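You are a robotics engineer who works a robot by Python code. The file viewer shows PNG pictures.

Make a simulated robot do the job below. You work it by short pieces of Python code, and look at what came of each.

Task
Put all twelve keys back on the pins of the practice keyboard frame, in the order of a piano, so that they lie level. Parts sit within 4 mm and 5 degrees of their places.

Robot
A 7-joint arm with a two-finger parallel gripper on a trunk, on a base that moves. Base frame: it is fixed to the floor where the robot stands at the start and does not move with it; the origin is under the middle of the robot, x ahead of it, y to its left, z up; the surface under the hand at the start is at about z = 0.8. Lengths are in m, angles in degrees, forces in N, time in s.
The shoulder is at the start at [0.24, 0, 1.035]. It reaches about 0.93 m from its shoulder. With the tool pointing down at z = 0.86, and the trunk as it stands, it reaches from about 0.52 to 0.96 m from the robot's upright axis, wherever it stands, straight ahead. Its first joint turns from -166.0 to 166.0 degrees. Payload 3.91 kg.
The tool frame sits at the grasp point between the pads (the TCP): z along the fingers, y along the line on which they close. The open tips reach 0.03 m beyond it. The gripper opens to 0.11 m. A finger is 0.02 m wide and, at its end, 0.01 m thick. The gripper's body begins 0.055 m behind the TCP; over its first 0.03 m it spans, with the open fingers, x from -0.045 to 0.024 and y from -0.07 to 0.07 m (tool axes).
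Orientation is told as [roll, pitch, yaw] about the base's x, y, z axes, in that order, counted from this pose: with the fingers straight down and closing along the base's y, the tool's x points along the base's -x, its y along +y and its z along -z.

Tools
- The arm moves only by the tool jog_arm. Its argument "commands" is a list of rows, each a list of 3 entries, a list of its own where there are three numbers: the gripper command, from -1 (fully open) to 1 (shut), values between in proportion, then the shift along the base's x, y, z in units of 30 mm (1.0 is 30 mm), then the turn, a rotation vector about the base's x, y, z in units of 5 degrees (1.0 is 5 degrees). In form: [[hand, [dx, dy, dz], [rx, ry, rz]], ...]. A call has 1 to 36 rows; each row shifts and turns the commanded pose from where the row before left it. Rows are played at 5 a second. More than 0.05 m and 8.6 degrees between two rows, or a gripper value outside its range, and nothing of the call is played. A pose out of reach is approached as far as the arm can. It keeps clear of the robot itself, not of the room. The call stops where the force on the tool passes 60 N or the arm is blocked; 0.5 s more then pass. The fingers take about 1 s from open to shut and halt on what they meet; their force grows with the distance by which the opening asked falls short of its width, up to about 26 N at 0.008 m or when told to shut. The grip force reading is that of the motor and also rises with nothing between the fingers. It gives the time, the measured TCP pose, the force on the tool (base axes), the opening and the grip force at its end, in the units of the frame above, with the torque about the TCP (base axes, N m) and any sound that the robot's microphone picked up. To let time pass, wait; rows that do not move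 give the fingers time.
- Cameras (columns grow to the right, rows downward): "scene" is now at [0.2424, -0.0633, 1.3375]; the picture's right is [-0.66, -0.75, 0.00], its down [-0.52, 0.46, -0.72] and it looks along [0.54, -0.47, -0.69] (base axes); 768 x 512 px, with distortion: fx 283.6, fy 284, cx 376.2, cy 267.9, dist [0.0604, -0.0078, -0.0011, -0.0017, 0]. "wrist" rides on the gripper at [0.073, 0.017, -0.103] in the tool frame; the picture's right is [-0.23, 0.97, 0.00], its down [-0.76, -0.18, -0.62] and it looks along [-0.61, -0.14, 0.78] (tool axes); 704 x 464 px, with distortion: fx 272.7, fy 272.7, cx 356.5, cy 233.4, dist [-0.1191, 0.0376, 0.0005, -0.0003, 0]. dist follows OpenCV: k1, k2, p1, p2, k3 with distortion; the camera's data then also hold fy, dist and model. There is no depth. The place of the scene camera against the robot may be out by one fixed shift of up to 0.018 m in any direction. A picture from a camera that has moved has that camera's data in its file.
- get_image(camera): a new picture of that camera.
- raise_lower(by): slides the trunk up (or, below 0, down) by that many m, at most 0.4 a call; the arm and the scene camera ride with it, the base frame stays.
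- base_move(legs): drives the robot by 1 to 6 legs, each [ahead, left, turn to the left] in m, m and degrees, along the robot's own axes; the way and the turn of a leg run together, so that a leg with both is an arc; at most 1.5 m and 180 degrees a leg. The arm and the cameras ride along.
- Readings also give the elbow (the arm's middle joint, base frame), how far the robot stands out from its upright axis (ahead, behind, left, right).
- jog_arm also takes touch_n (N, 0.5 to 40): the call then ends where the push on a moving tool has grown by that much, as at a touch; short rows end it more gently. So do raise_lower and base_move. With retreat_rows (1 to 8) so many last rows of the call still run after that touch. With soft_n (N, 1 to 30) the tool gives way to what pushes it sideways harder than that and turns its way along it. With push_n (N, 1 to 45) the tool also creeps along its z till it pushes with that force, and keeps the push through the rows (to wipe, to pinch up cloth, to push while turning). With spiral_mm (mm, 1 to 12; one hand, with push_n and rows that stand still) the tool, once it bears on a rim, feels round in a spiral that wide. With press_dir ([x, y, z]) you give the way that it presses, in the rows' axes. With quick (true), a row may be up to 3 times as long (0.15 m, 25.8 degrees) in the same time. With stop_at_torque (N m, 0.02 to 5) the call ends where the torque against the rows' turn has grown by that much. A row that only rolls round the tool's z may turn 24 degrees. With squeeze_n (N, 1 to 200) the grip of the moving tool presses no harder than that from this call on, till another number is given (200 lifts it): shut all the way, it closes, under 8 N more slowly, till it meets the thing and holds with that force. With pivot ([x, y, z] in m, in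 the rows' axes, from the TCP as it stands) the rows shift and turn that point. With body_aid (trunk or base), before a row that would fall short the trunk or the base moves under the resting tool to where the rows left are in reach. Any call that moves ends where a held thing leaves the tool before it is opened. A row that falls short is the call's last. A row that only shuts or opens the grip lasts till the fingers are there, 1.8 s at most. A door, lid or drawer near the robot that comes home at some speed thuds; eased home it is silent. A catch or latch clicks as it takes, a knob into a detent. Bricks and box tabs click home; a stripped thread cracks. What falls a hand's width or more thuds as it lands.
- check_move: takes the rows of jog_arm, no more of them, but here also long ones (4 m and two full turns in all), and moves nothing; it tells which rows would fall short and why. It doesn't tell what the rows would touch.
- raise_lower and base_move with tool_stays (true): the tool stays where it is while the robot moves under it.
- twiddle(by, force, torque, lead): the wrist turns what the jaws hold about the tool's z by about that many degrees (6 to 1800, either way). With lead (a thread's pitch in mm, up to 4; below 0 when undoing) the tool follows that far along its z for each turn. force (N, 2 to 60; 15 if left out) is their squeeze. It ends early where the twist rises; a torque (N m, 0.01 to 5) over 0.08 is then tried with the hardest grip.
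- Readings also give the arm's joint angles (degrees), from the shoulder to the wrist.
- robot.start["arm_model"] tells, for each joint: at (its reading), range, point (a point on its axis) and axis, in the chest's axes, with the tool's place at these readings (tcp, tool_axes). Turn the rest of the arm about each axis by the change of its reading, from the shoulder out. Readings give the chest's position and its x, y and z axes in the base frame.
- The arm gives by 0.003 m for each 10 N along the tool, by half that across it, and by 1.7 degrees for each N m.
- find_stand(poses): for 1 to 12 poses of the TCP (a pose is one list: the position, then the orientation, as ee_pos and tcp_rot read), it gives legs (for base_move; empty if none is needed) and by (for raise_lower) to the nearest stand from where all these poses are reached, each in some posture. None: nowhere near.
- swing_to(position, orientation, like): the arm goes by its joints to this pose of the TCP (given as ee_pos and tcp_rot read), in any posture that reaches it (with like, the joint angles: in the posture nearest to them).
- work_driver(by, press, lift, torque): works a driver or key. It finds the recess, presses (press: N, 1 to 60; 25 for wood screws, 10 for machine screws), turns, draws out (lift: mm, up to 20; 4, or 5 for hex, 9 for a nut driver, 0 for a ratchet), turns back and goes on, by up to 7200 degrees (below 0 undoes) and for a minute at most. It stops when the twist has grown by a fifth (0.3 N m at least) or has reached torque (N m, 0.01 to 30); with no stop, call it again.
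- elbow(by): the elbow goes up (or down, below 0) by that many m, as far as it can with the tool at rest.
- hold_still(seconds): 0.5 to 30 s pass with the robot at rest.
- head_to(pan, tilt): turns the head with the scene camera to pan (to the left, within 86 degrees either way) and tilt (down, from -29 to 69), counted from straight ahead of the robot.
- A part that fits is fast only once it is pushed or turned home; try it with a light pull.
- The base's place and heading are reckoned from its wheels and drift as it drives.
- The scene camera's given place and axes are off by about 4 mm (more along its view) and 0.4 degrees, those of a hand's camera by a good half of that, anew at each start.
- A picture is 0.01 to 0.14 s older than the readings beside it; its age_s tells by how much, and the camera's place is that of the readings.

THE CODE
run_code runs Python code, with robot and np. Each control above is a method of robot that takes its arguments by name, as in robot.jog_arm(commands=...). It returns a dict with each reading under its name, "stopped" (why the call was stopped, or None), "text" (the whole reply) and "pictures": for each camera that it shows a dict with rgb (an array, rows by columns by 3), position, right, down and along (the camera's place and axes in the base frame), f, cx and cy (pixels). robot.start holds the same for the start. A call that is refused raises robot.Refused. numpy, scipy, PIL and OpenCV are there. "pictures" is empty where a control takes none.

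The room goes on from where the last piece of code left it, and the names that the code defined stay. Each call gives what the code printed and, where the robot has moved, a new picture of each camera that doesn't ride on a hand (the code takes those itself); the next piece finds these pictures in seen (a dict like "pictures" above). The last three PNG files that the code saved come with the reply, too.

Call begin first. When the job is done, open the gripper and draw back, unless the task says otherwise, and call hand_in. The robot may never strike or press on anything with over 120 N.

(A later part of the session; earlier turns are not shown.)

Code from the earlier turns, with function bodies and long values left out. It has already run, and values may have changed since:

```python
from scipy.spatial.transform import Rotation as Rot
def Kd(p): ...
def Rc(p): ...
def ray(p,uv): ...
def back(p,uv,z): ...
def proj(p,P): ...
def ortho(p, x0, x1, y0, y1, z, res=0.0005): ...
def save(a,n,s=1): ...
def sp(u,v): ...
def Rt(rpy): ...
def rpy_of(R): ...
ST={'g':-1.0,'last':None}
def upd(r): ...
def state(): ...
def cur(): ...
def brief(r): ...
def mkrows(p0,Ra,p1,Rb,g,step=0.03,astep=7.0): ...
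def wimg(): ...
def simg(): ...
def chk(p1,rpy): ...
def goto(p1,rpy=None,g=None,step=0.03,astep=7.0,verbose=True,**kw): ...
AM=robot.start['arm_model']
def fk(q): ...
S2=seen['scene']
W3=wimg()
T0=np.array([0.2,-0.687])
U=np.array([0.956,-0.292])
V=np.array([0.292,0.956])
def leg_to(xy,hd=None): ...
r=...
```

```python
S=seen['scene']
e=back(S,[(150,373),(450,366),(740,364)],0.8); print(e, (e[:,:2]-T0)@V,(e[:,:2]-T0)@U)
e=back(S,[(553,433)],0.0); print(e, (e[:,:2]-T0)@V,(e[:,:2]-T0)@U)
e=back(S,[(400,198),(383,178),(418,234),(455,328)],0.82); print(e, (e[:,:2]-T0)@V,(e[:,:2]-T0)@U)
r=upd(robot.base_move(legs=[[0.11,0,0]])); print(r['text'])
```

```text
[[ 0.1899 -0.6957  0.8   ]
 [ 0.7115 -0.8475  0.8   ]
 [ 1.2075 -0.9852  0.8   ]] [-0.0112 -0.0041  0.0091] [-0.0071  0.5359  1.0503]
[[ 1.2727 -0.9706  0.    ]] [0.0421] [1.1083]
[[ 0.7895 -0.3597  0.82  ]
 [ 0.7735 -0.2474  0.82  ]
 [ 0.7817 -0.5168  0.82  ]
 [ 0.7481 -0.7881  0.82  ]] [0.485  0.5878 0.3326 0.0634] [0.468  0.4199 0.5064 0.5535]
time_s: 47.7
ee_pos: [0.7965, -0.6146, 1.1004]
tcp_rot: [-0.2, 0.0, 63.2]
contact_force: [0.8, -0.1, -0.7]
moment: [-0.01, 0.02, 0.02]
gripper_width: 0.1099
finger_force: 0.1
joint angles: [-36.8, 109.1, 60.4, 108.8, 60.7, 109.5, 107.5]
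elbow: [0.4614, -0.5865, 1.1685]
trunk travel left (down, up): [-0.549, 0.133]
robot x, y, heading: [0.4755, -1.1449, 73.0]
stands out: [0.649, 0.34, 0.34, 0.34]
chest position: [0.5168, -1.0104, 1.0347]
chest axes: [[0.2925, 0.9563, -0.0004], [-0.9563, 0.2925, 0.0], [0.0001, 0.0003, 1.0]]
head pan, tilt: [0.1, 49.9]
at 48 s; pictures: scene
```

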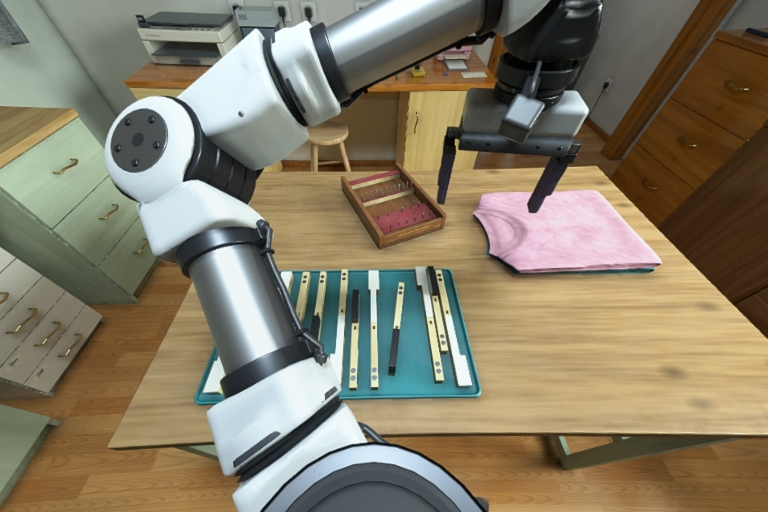

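```python
S3=seen['scene']
def chkpath(ps):
    p0,Ra=cur(); rows=[]
    for p1,rpy in ps:
        Rb=Rt(rpy); rows+=mkrows(p0,Ra,p1,Rb,ST['g'],0.12,30); p0,Ra=np.array(p1),Rb
    r=robot.check_move(commands=rows); print(len(rows),r['text']); return r
def uv(u,v,z): return list(T0+u*U+v*V)+[z]
for u in (0.13,0.25,0.39,0.56):
    print(u); chkpath([(uv(u,0.18,0.95),[0,0,73]),(uv(u,0.18,0.83),[0,0,73]),(uv(u,0.18,0.95),[0,0,160]),(uv(u,0.18,0.95),[0,0,253]),(uv(u,0.18,0.83),[0,0,253])])
for x in (0.72,0.9):
    print(x); chkpath([([x,-0.28,0.95],[0,0,95]),([x,-0.28,0.85],[0,0,95]),([x,-0.24,0.85],[0,0,95]),([x,-0.24,0.95],[0,0,95])])
```

```text
0.13
13 every row is in reach
0.25
12 every row is in reach
0.39
11 every row is in reach
0.56
11 every row is in reach
0.72
7 every row is in reach
0.9
7 would fall short: row 4, 5, 6, 7 (row 4: the arm is stretched; short by 0.018 m and 1.0 degrees; no clear posture reaches the last pose from here; it does with the base 0.2 m ahead and 0.0 to the left; it does with the tool turned by [23.0, -19.0, 0.0] degrees about the base axes; with body_aid the robot looks for a place from which the rows are in reach)
at 48 s; pictures: scene
```

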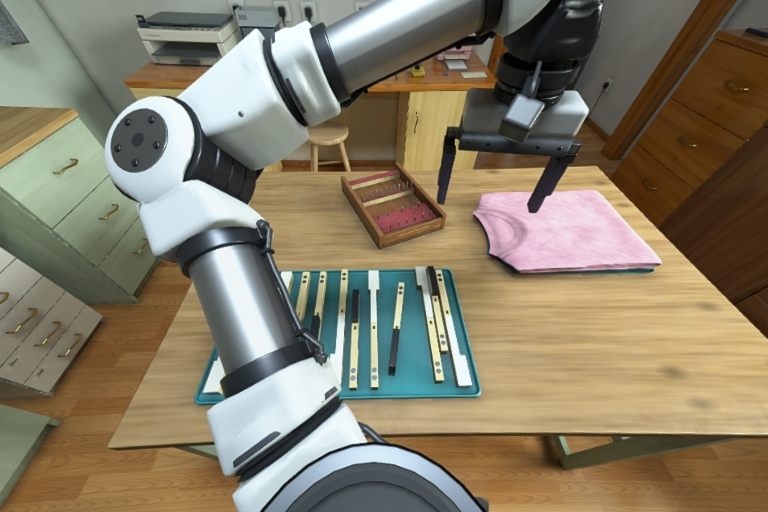

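```python
print(back(W3,np.array([(780,192),(828,498)])/2,0.85))
r=goto(uv(0.80,0.10,1.10),[0,0,110])
chk(uv(0.92,-0.10,1.10),[0,0,163])
r=goto(uv(0.92,-0.10,1.10),[0,0,163])
W4=wimg(); save(W4['rgb'],'w.png',2); print(r['text'])
```

```text
[[ 0.7285 -0.2724  0.85  ]
 [ 0.8796 -0.2573  0.85  ]]
t=50.3 pos=[0.9942, -0.8247, 1.1019] rot=[0.0, 0.2, 110.1] F=[0.0, 0.0, -0.4] M=[0.02, 0.0, -0.01] w=0.1099 ff=0.2 stop=None
every row is in reach
t=52.2 pos=[1.0502, -1.0525, 1.0998] rot=[-0.1, -0.7, 163.0] F=[0.2, -0.6, -0.5] M=[0.03, 0.02, -0.01] w=0.1099 ff=0.0 stop=None
time_s: 52.2
ee_pos: [1.0502, -1.0525, 1.0998]
tcp_rot: [-0.1, -0.7, 163.0]
contact_force: [0.2, -0.6, -0.5]
moment: [0.03, 0.02, -0.01]
gripper_width: 0.1099
finger_force: 0.0
joint angles: [41.3, 118.6, 80.4, 82.2, 62.0, 102.7, -39.1]
elbow: [0.8304, -0.783, 1.2119]
joints allow a turn about the tool's z of: [210.0, -130.0]
trunk travel left (down, up): [-0.549, 0.133]
robot x, y, heading: [0.4719, -1.1462, 73.2]
stands out: [0.527, 0.34, 0.34, 0.623]
chest position: [0.518, -1.0121, 1.0348]
chest axes: [[0.2925, 0.9563, 0.0001], [-0.9563, 0.2925, 0.0002], [0.0002, -0.0002, 1.0]]
head pan, tilt: [0.1, 49.9]
at 52 s; pictures: scene, w.png
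```

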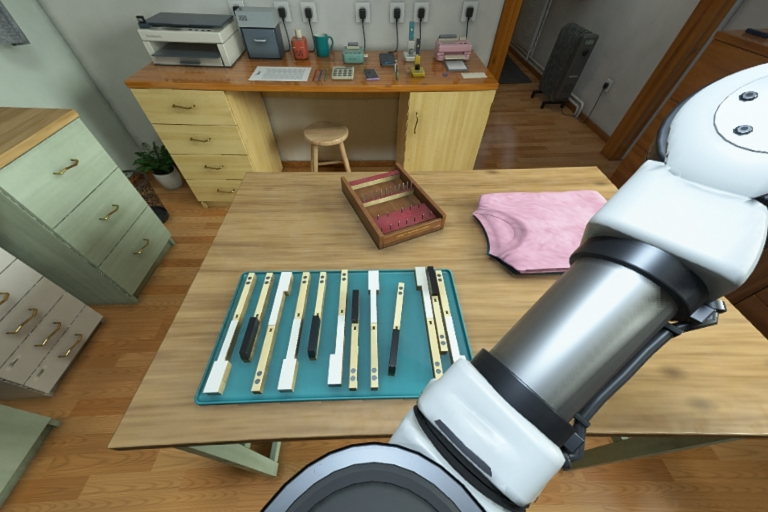

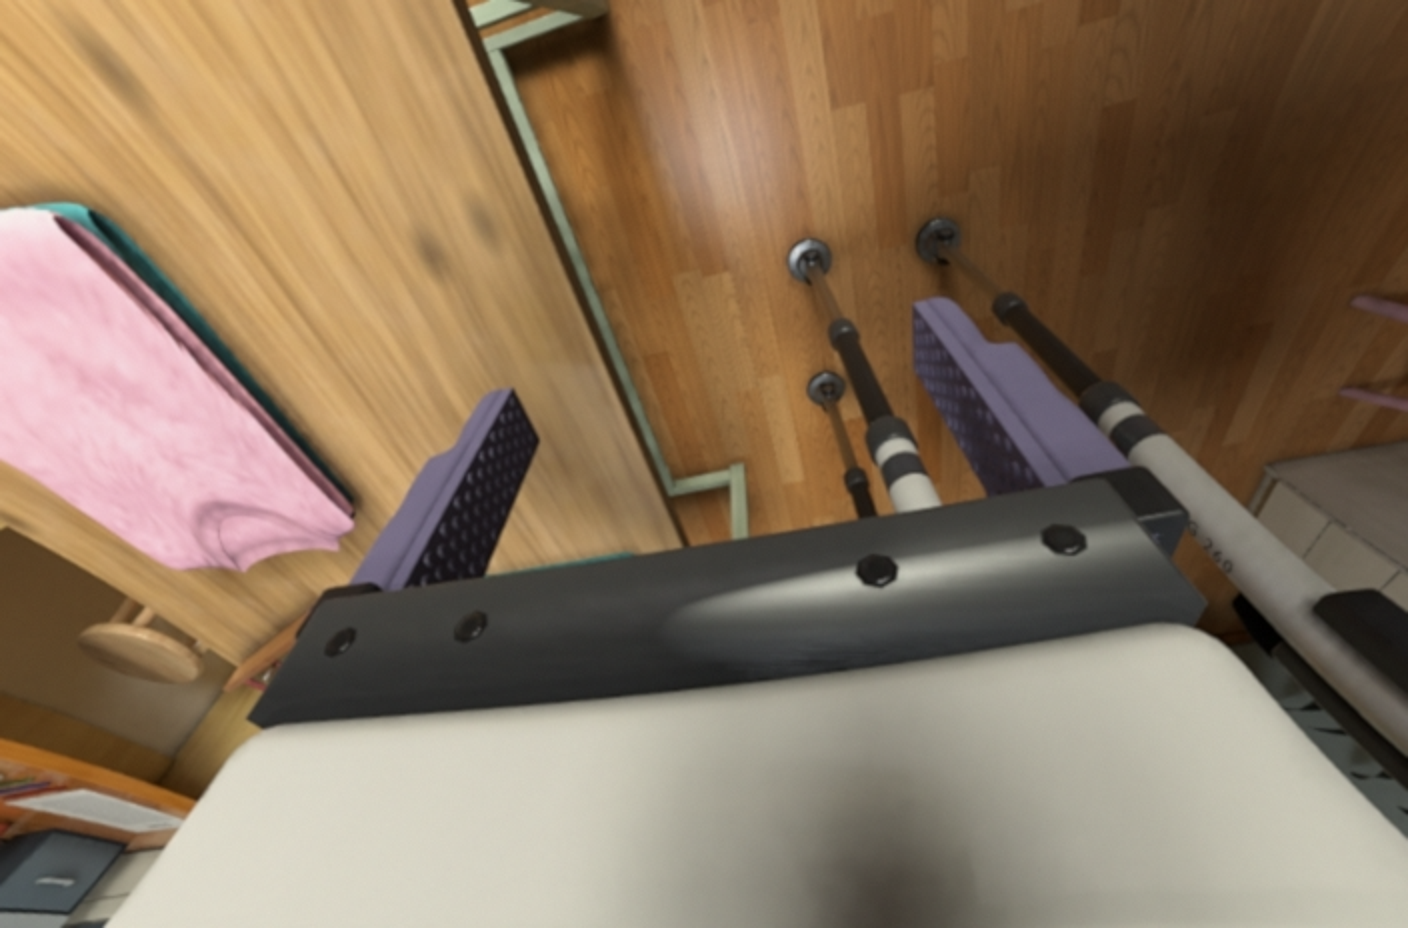

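```python
def touv(e): e=np.atleast_2d(e); return np.c_[(e[:,:2]-T0)@U,(e[:,:2]-T0)@V]
print('feet',touv(back(W4,np.array([(810,260),(938,240),(825,388)])/2,0.02)))
print('robot',touv(np.array(r['robot x, y, heading'])))
for y in (-0.25,-0.22,-0.19,-0.16):
    try:
        q=robot.find_stand(poses=[[0.885,y,0.86,0,0,95],[0.885,y,0.92,0,0,95],[0.72,y,0.86,0,0,95]]); print(y,q['text'])
    except Exception as e: print(e)
r=goto(uv(0.92,-0.10,1.10),Rot.from_rotvec(np.r_[V,0]*np.radians(25)*-1).as_matrix()@Rt([0,0,163]))
W5=wimg(); save(W5['rgb'],'w.png',2); print(W5['along'])
```

```text
feet [[ 0.5739 -0.2334]
 [ 0.5611 -0.5108]
 [ 0.2439 -0.2295]]
robot [[ 0.394  -0.3596]]
-0.25 legs: [[0.225, 0.0, 0.0]]
by: 0.0
-0.22 legs: [[0.225, 0.0, 0.0]]
by: 0.0
-0.19 legs: [[0.225, -0.075, 0.0]]
by: 0.0
-0.16 legs: [[0.225, -0.075, 0.0]]
by: 0.0
t=53.6 pos=[1.0494, -1.0489, 1.1002] rot=[0.0, 25.6, 162.7] F=[0.4, 0.7, 0.2] M=[-0.01, 0.0, 0.01] w=0.1099 ff=0.1 stop=None
[-0.1567  0.1978 -0.9676]
at 54 s; pictures: scene, w.png
```

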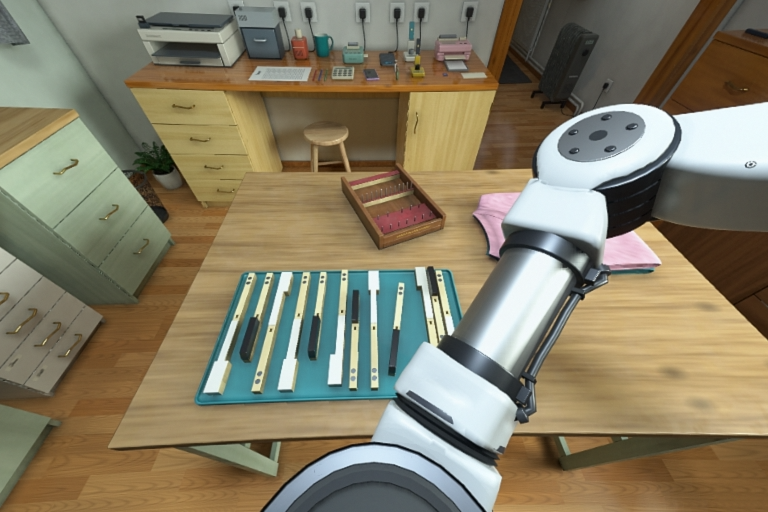

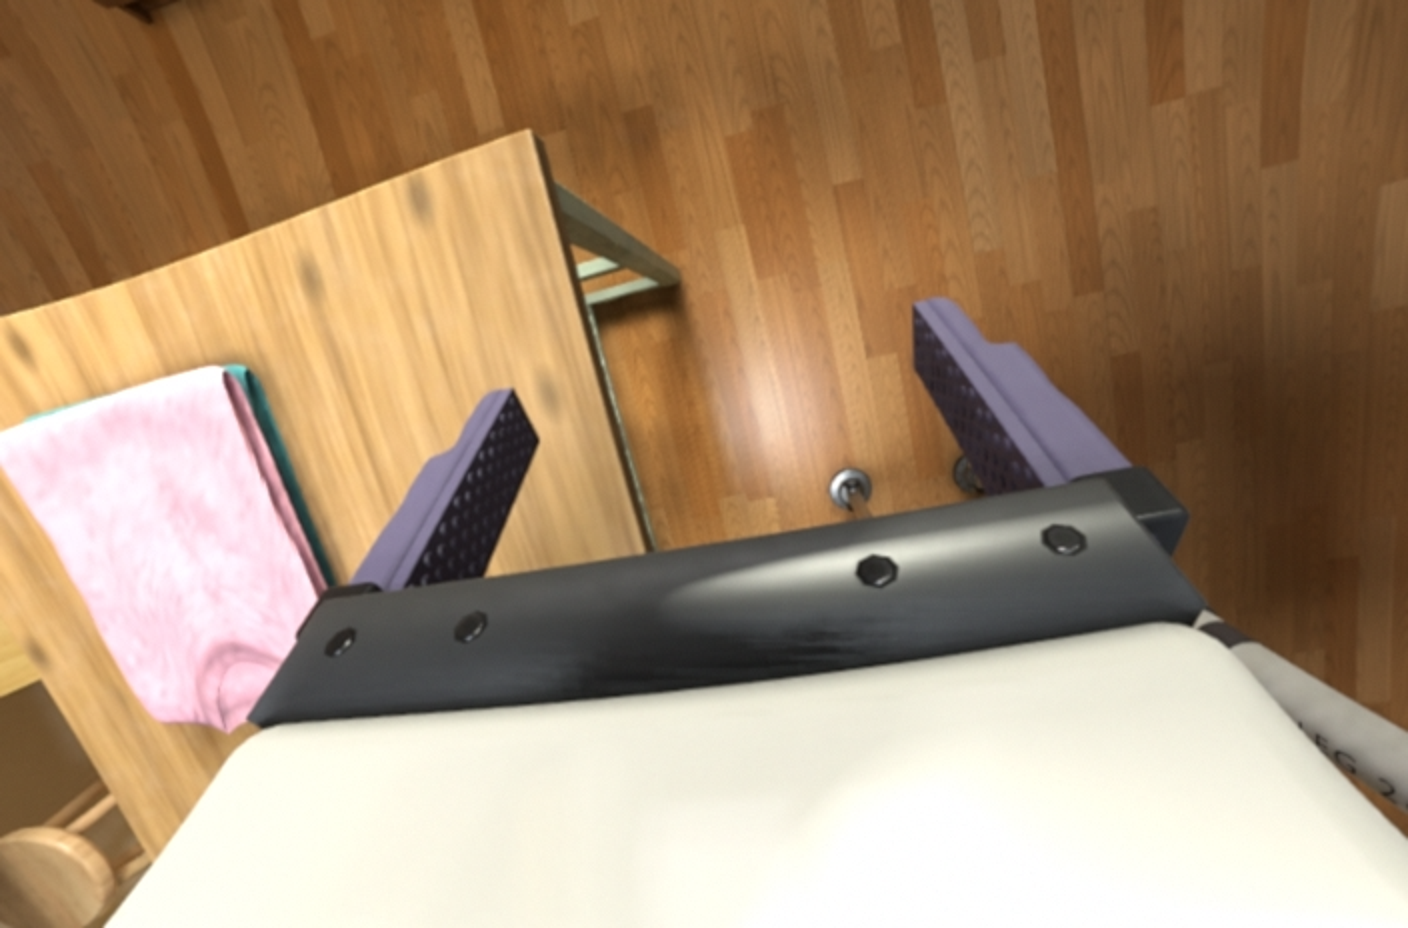

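```python
Rv=Rot.from_rotvec(np.r_[V,0]*np.radians(35)).as_matrix()@Rt([0,0,163])
r=goto(uv(0.92,-0.10,1.0),Rv)
W5=wimg(); save(W5['rgb'],'w.png',2); print(W5['along'],touv(W5['position']),W5['position'][2])
```

```text
t=55.8 pos=[1.0521, -1.0522, 0.9998] rot=[0.3, -35.1, 162.9] F=[0.5, -0.2, -0.8] M=[-0.03, -0.02, -0.01] w=0.1099 ff=0.0 stop=None
[-0.8657  0.4081 -0.29  ] [[ 1.0395 -0.1175]] 1.0418
at 56 s; pictures: scene, w.png
```

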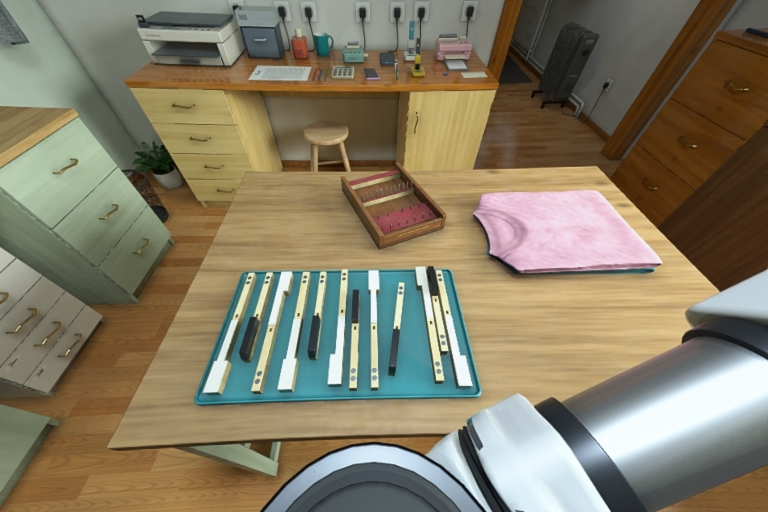

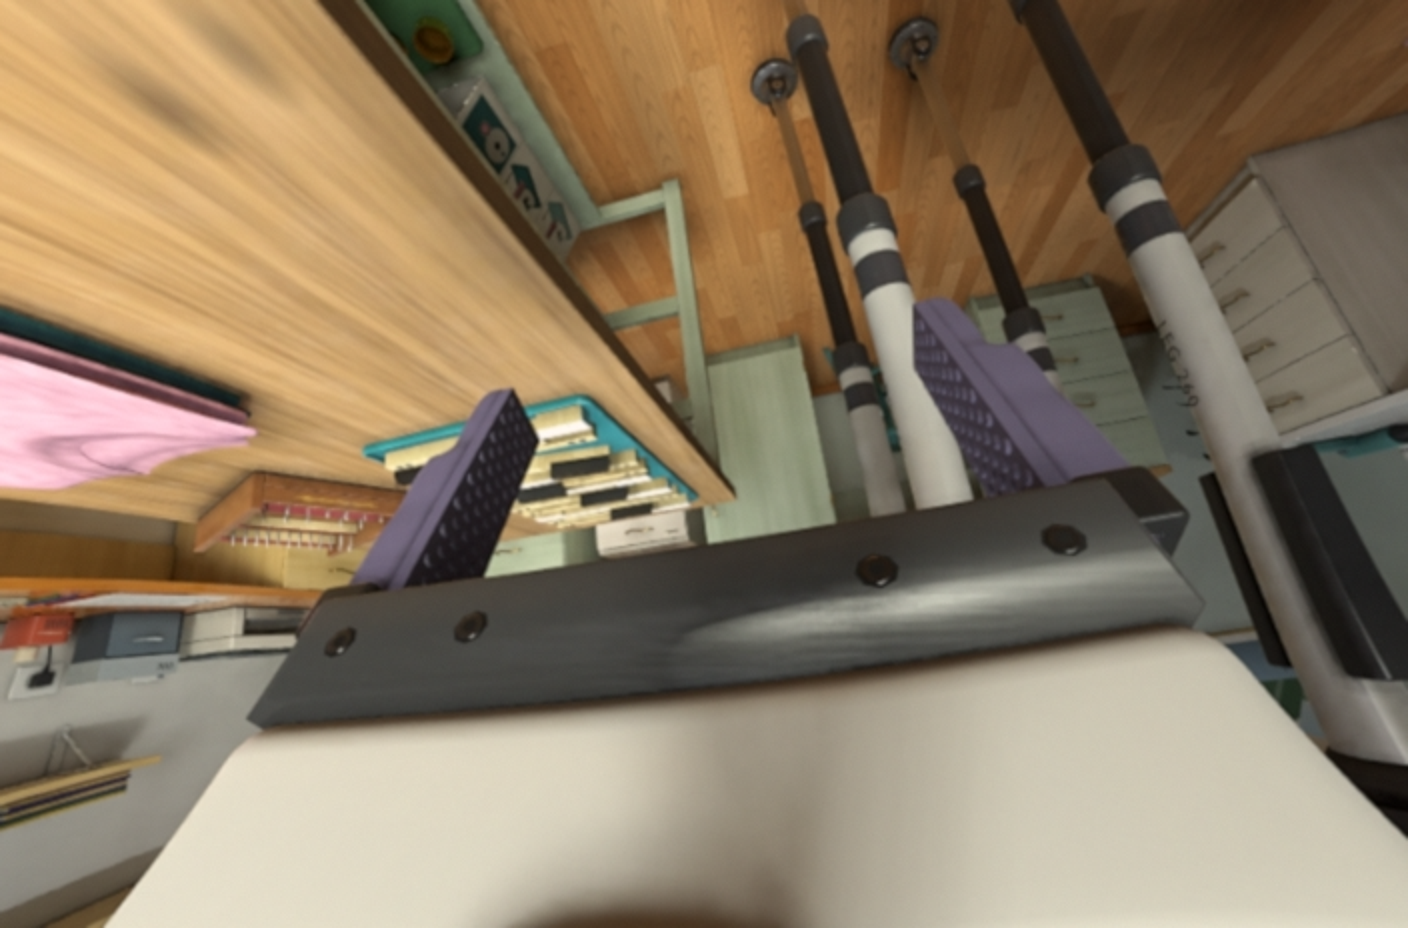

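```python
r=goto(uv(0.88,0.0,1.10),[0,0,150])
r=goto(uv(0.56,0.24,1.10),[0,0,80])
r=leg_to(T0+0.39*U-0.47*V)
r=upd(robot.base_move(legs=[[0,0,-17-r['robot x, y, heading'][2]]]))
for u_,v_ in [(-0.18,-0.46),(-0.36,-0.25),(-0.395,0.0),(-0.395,0.42)]:
    if not r['stopped']: r=leg_to(T0+u_*U+v_*V)
print(r['text'])
```

```text
t=57.5 pos=[1.0396, -0.9455, 1.0995] rot=[-0.2, 0.2, 150.1] F=[-0.6, 0.0, -0.2] M=[-0.03, 0.01, 0.01] w=0.1099 ff=0.0 stop=None
t=61.0 pos=[0.8061, -0.6188, 1.0994] rot=[-0.1, -0.1, 80.1] F=[0.3, -0.1, 0.5] M=[0.01, 0.04, 0.02] w=0.1099 ff=0.0 stop=None
None [0.4404, -1.2475, 72.7] uv 0.39348839999999996 -0.4656412
None [-0.0968, -1.0761, -17.4] uv -0.1701236 -0.4586452
None [-0.2141, -0.8234, -17.5] uv -0.3560508 -0.2513156
None [-0.178, -0.5698, -17.6] uv -0.3955904 0.0016672000000000856
None [-0.0556, -0.171, -17.2] uv -0.3950256 0.4186608
time_s: 79.4
ee_pos: [0.4684, -0.5036, 1.0982]
tcp_rot: [-0.1, -0.1, -10.0]
contact_force: [0.5, -0.2, 0.0]
moment: [-0.01, 0.0, -0.02]
gripper_width: 0.1099
finger_force: 0.1
joint angles: [-36.2, 111.0, 62.1, 108.7, 59.9, 107.3, 90.4]
elbow: [0.4942, -0.1663, 1.1783]
trunk travel left (down, up): [-0.549, 0.133]
robot x, y, heading: [-0.0556, -0.171, -17.2]
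stands out: [0.646, 0.34, 0.34, 0.34]
chest position: [0.0769, -0.2125, 1.0346]
chest axes: [[0.9554, -0.2952, 0.0], [0.2952, 0.9554, 0.0005], [-0.0001, -0.0005, 1.0]]
head pan, tilt: [0.1, 49.9]
at 79 s; pictures: scene
```

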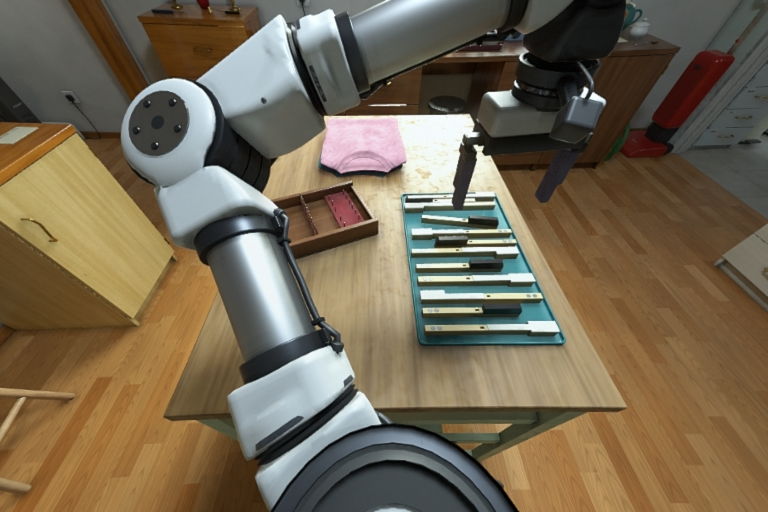

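```python
S=seen['scene']
print(touv(back(S,[(165,417),(626,408)],0.8)))
r=upd(robot.base_move(legs=[[0.11,0,0]])); print(r['text'])
from scipy.optimize import least_squares
LIM=np.array(AM['range'])
def ik(p,R,q0,wq=1e-3):
    r=ST['last']; C=np.array(r['chest axes']).T; cp=np.array(r['chest position'])
    pc=C.T@(np.array(p)-cp); Rc_=C.T@R
    def res(q):
        p_,R_,_=fk(q); return np.r_[(p_-pc)*100,Rot.from_matrix(R_@Rc_.T).as_rotvec()*30,(q-q0)*wq]
    s=least_squares(res,np.clip(q0,LIM[:,0]+1,LIM[:,1]-1),bounds=(LIM[:,0],LIM[:,1]))
    return s.x, np.linalg.norm(s.fun[:6])
for nm,P,yaws in [('k0',uv(0.13,0.18,0.83),(73,253)),('k2',uv(0.21,0.18,0.83),(73,253)),('k6',uv(0.37,0.18,0.83),(73,253)),('k10',uv(0.54,0.18,0.83),(73,253)),('pinN',[0.73,-0.25,0.87],(95,)),('pinF',[0.88,-0.24,0.87],(95,))]:
    for yw in yaws:
        for q0 in ([0,105,70,90,70,100,0],[60,105,-70,90,-70,100,0]):
            best=min([ik(P,Rt([0,0,yw]),np.array(q0[:6]+[j],float)) for j in (-90,90)],key=lambda t:t[1])
            print(nm,yw,best[0].round(0),round(best[1],3))
```

```text
[[-0.0117  0.7617]
 [ 0.0009  0.0018]]
time_s: 83.5
ee_pos: [0.5337, -0.5232, 1.0978]
tcp_rot: [-0.1, -0.1, -10.0]
contact_force: [0.1, 0.1, 0.9]
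moment: [0.01, 0.0, 0.03]
gripper_width: 0.1099
finger_force: 0.1
joint angles: [-36.2, 111.0, 62.1, 108.7, 59.9, 107.3, 90.4]
elbow: [0.5597, -0.1849, 1.1801]
trunk travel left (down, up): [-0.549, 0.133]
robot x, y, heading: [0.0064, -0.1925, -17.3]
stands out: [0.646, 0.34, 0.34, 0.34]
chest position: [0.1415, -0.2324, 1.0339]
chest axes: [[0.9555, -0.295, 0.0], [0.295, 0.9555, 0.0], [0.0, 0.0, 1.0]]
head pan, tilt: [0.1, 49.9]
stops so far: 1
stopped in leg 1: the robot was blocked (the scanner: something stands in the base's way); the commanded pose is now the measured one
k0 73 [-22.  92.  91. 138.  89.  88. -26.] 0.0
k0 73 [116.  93. -91. 138. -89.  87. 112.] 0.0
k0 253 [-22.  92.  91. 138.  89.  88. 154.] 0.0
k0 253 [116.  93. -91. 138. -89.  87. -68.] 0.0
k2 73 [-25.  92.  91. 128.  89.  88. -12.] 0.0
k2 73 [102.  93. -91. 128. -89.  87. 115.] 0.0
k2 253 [-25.  92.  91. 128.  89.  88. 168.] 0.0
k2 253 [102.  93. -91. 128. -89.  87. -65.] 0.0
k6 73 [-23.  93.  92. 100.  88.  87.  13.] 0.0
k6 73 [ 77.  92. -91. 100. -88.  88. 113.] 0.0
k6 253 [ -23.   93.   92.  100.   88.   87. -167.] 0.0
k6 253 [ 77.  92. -91. 100. -88.  88. -67.] 0.0
k10 73 [-7. 91. 91. 55. 89. 89. 42.] 0.0
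k10 73 [ 48.  91. -91.  55. -89.  90.  97.] 0.0
k10 253 [  -7.   91.   91.   55.   89.   89. -138.] 0.0
k10 253 [ 48.  91. -91.  55. -89.  90. -83.] 0.0
pinN 95 [-71.  96.  88. 105.  84.  90.  34.] 0.0
pinN 95 [ 34.  96. -89. 105. -84.  89. 139.] 0.0
pinF 95 [-52.  94.  90.  65.  86.  92.  54.] 0.0
pinF 95 [ 14.  94. -90.  65. -86.  92. 120.] 0.0
at 84 s; pictures: scene
```

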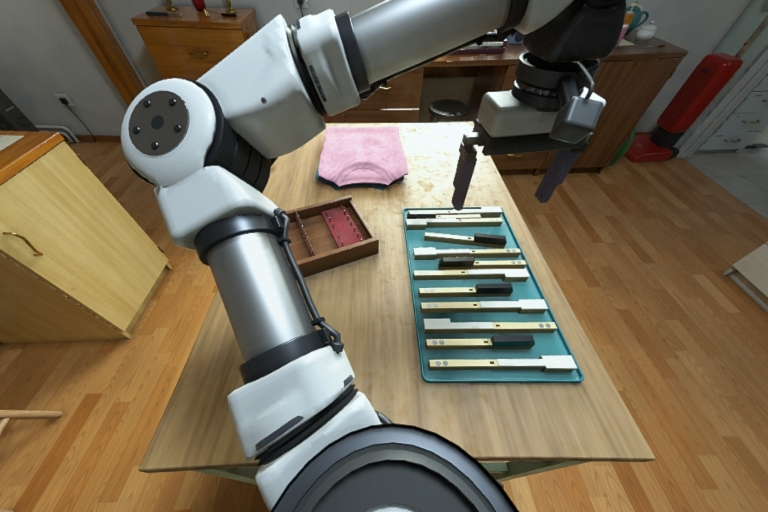

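```python
r=upd(robot.head_to(pan=-5,tilt=42))
r=goto([0.80,-0.36,0.98],[0,0,95.7]); print(r['text'])
W=wimg(); save(W['rgb'],'w.png',2)
```

```text
t=88.2 pos=[0.7985, -0.3587, 0.9789] rot=[0.0, 0.4, 96.0] F=[-1.0, -0.2, 0.7] M=[-0.05, -0.01, 0.01] w=0.1099 ff=0.0 stop=None
time_s: 88.2
ee_pos: [0.7985, -0.3587, 0.9789]
tcp_rot: [0.0, 0.4, 96.0]
contact_force: [-1.0, -0.2, 0.7]
moment: [-0.05, -0.01, 0.01]
gripper_width: 0.1099
finger_force: 0.0
joint angles: [-50.3, 106.8, 86.5, 82.5, 73.5, 95.2, 33.5]
elbow: [0.5448, -0.1036, 1.1417]
joints allow a turn about the tool's z of: [140.0, -210.0]
trunk travel left (down, up): [-0.549, 0.133]
robot x, y, heading: [0.0064, -0.1924, -17.3]
stands out: [0.873, 0.34, 0.34, 0.34]
chest position: [0.1416, -0.2323, 1.0339]
chest axes: [[0.9555, -0.295, 0.0], [0.295, 0.9555, -0.0001], [0.0001, 0.0001, 1.0]]
head pan, tilt: [-5.0, 41.9]
stops so far: 1
at 88 s; pictures: scene, w.png
```

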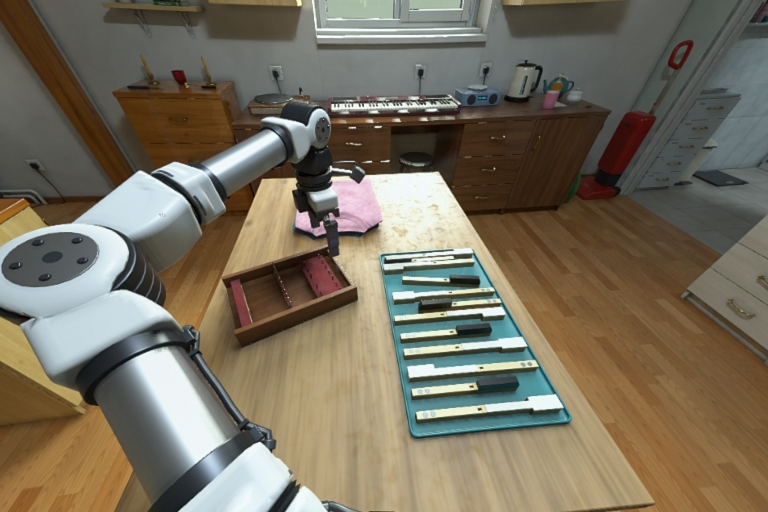

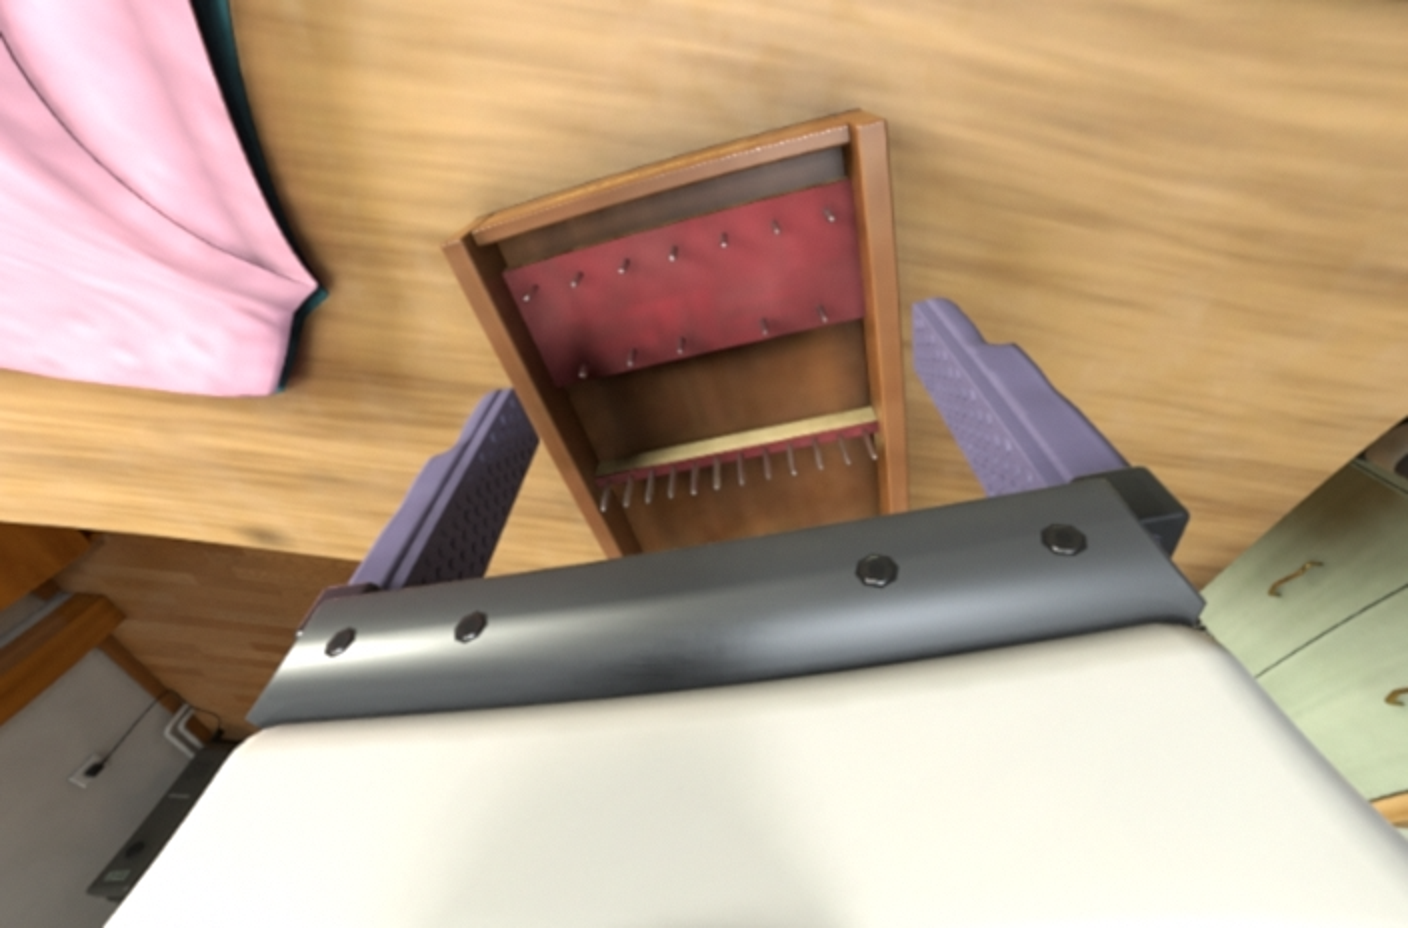

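```python
VIEWS=[]
def snap():
    r=state(); W=wimg(); W['ee']=np.array(r['ee_pos']); W['rot']=np.array(r['tcp_rot']); W['q']=np.array(r['joint angles']); W['w']=r['gripper_width']
    W['chest']=np.array(r['chest position']); W['cax']=np.array(r['chest axes'])
    return W
VIEWS.append(snap())
for P,rpy in [([0.80,-0.36,0.93],[0,0,95.7]),([0.75,-0.37,0.925],[0,0,95.7]),([0.86,-0.355,0.925],[0,0,95.7]),([0.85,-0.29,0.925],[0,0,95.7]),([0.80,-0.295,0.925],[0,0,95.7]),([0.745,-0.30,0.925],[0,0,95.7]),
   ([0.79,-0.23,0.94],[0,0,95.7]),([0.79,-0.36,0.95],[-20,0,95.7]),([0.76,-0.34,0.95],[0,0,50]),([0.76,-0.31,0.95],[0,0,5]),([0.76,-0.28,0.95],[0,0,-30]),([0.80,-0.33,0.95],[0,0,95]),([0.83,-0.33,0.95],[0,0,140]),([0.84,-0.31,0.95],[0,0,185]),([0.81,-0.27,0.95],[0,0,235]),([0.80,-0.26,0.95],[0,0,275])]:
    r=goto(P,rpy); VIEWS.append(snap())
D=[]
for W in VIEWS:
    R=Rt(W['rot']); D.append(np.r_[R.T@(W['position']-W['ee'])*1000, Rot.from_matrix(R.T@Rc(W)).as_rotvec(degrees=True)])
D=np.array(D); print(D); print(D.mean(0),D.std(0))
save(VIEWS[1]['rgb'],'a.png',2); save(VIEWS[5]['rgb'],'b.png',2); save(VIEWS[-1]['rgb'],'c.png',2)
```

```text
t=89.6 pos=[0.8007, -0.3611, 0.9306] rot=[0.2, -0.4, 95.8] F=[-0.4, 0.0, 0.0] M=[0.0, -0.03, 0.02] w=0.1099 ff=0.0 stop=None
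t=90.9 pos=[0.7493, -0.3706, 0.9251] rot=[-0.3, 0.4, 95.9] F=[-1.0, 0.3, -0.4] M=[0.0, -0.04, 0.03] w=0.1099 ff=0.0 stop=None
t=92.7 pos=[0.8608, -0.3569, 0.9233] rot=[-0.1, -0.3, 95.8] F=[-0.3, -0.4, 0.4] M=[0.01, 0.02, 0.0] w=0.1099 ff=0.1 stop=None
t=94.3 pos=[0.8495, -0.2896, 0.9252] rot=[0.3, 0.0, 95.3] F=[-0.5, -0.5, -0.5] M=[0.0, 0.02, 0.02] w=0.1099 ff=0.0 stop=None
t=95.8 pos=[0.8015, -0.2942, 0.9241] rot=[-0.2, 0.2, 95.9] F=[0.1, -0.4, -0.3] M=[-0.01, -0.05, -0.01] w=0.1099 ff=0.0 stop=None
t=97.2 pos=[0.7455, -0.3, 0.9259] rot=[-0.4, -0.2, 95.9] F=[0.5, 0.2, -0.2] M=[-0.04, 0.01, -0.01] w=0.1099 ff=0.1 stop=None
t=98.7 pos=[0.79, -0.2313, 0.9407] rot=[0.1, 0.3, 95.3] F=[0.4, 0.0, -0.2] M=[0.0, 0.01, 0.0] w=0.1099 ff=0.0 stop=None
t=100.7 pos=[0.7899, -0.3589, 0.9488] rot=[-19.7, -0.3, 95.6] F=[-0.4, 0.4, 0.7] M=[-0.05, -0.02, 0.01] w=0.1099 ff=0.1 stop=None
t=103.2 pos=[0.7591, -0.3397, 0.9502] rot=[-0.3, -0.1, 50.0] F=[0.2, -0.2, 0.8] M=[-0.02, 0.04, 0.03] w=0.1099 ff=0.1 stop=None
t=105.5 pos=[0.7601, -0.3112, 0.9486] rot=[0.3, -0.1, 4.9] F=[0.5, 0.1, -0.6] M=[0.01, 0.04, 0.0] w=0.1099 ff=0.1 stop=None
t=107.5 pos=[0.7603, -0.2794, 0.9495] rot=[-0.2, 0.0, -30.1] F=[1.3, 0.2, -0.2] M=[0.01, 0.02, 0.03] w=0.1099 ff=0.0 stop=None
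t=112.1 pos=[0.7995, -0.3299, 0.95] rot=[-0.3, 0.3, 95.4] F=[-0.8, -0.1, 0.2] M=[0.03, 0.0, 0.03] w=0.1099 ff=0.2 stop=None
t=114.5 pos=[0.8314, -0.33, 0.9508] rot=[0.0, -0.3, 139.7] F=[0.2, -0.6, -0.2] M=[0.0, -0.01, -0.01] w=0.1099 ff=0.0 stop=None
t=116.8 pos=[0.8395, -0.3085, 0.95] rot=[0.4, -0.3, -174.6] F=[0.3, 0.3, 0.2] M=[-0.02, 0.0, 0.03] w=0.1099 ff=0.0 stop=None
t=119.3 pos=[0.8094, -0.2722, 0.9509] rot=[0.2, 0.1, -124.8] F=[1.0, 0.4, 0.6] M=[-0.03, -0.02, -0.02] w=0.1099 ff=0.1 stop=None
t=121.5 pos=[0.7998, -0.2581, 0.9502] rot=[-0.2, 0.2, -84.9] F=[-0.2, 0.3, 0.2] M=[0.02, -0.01, 0.0] w=0.1099 ff=0.1 stop=None
[[  74.2855   18.1353 -102.9443  -27.3718  -34.5712   98.6953]
 [  72.1931   17.816  -102.7449  -27.3141  -34.7542   98.7282]
 [  74.2531   17.9483 -101.2156  -27.5701  -34.5367   98.6598]
 [  72.7028   16.6528 -102.4707  -27.3349  -34.3472   98.7792]
 [  74.3516   17.4853 -102.1804  -27.4005  -34.5717   98.7393]
 [  73.       18.9576 -103.6791  -27.4473  -34.5211   98.7064]
 [  73.9651   17.704  -101.6529  -27.5034  -34.4886   98.7747]
 [  73.7059   18.7923 -100.8107  -27.4191  -34.6341   98.8595]
 [  72.1481   19.2011 -103.2693  -27.3945  -34.4228   98.7699]
 [  74.0742   17.0256 -102.02    -27.2855  -34.5844   98.6501]
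 [  74.5336   17.4157 -103.0405  -27.4088  -34.5468   98.8378]
 [  73.8474   15.7246 -104.8276  -27.2913  -34.5742   98.7075]
 [  72.9734   16.5246 -103.0073  -27.4249  -34.5065   98.8467]
 [  71.5809   17.4473 -103.5202  -27.3838  -34.5308   98.8052]
 [  73.3133   17.5993 -104.6245  -27.4247  -34.4676   98.5911]
 [  72.4354   16.7233 -101.2447  -27.3684  -34.5097   98.6227]
 [  71.8039   17.1373 -102.1104  -27.4042  -34.4656   98.8385]]
[  73.2451   17.5465 -102.6684  -27.3969  -34.5314   98.7419] [0.9396 0.8811 1.0998 0.0695 0.0859 0.0795]
at 122 s; pictures: scene, a.png, b.png, c.png
```

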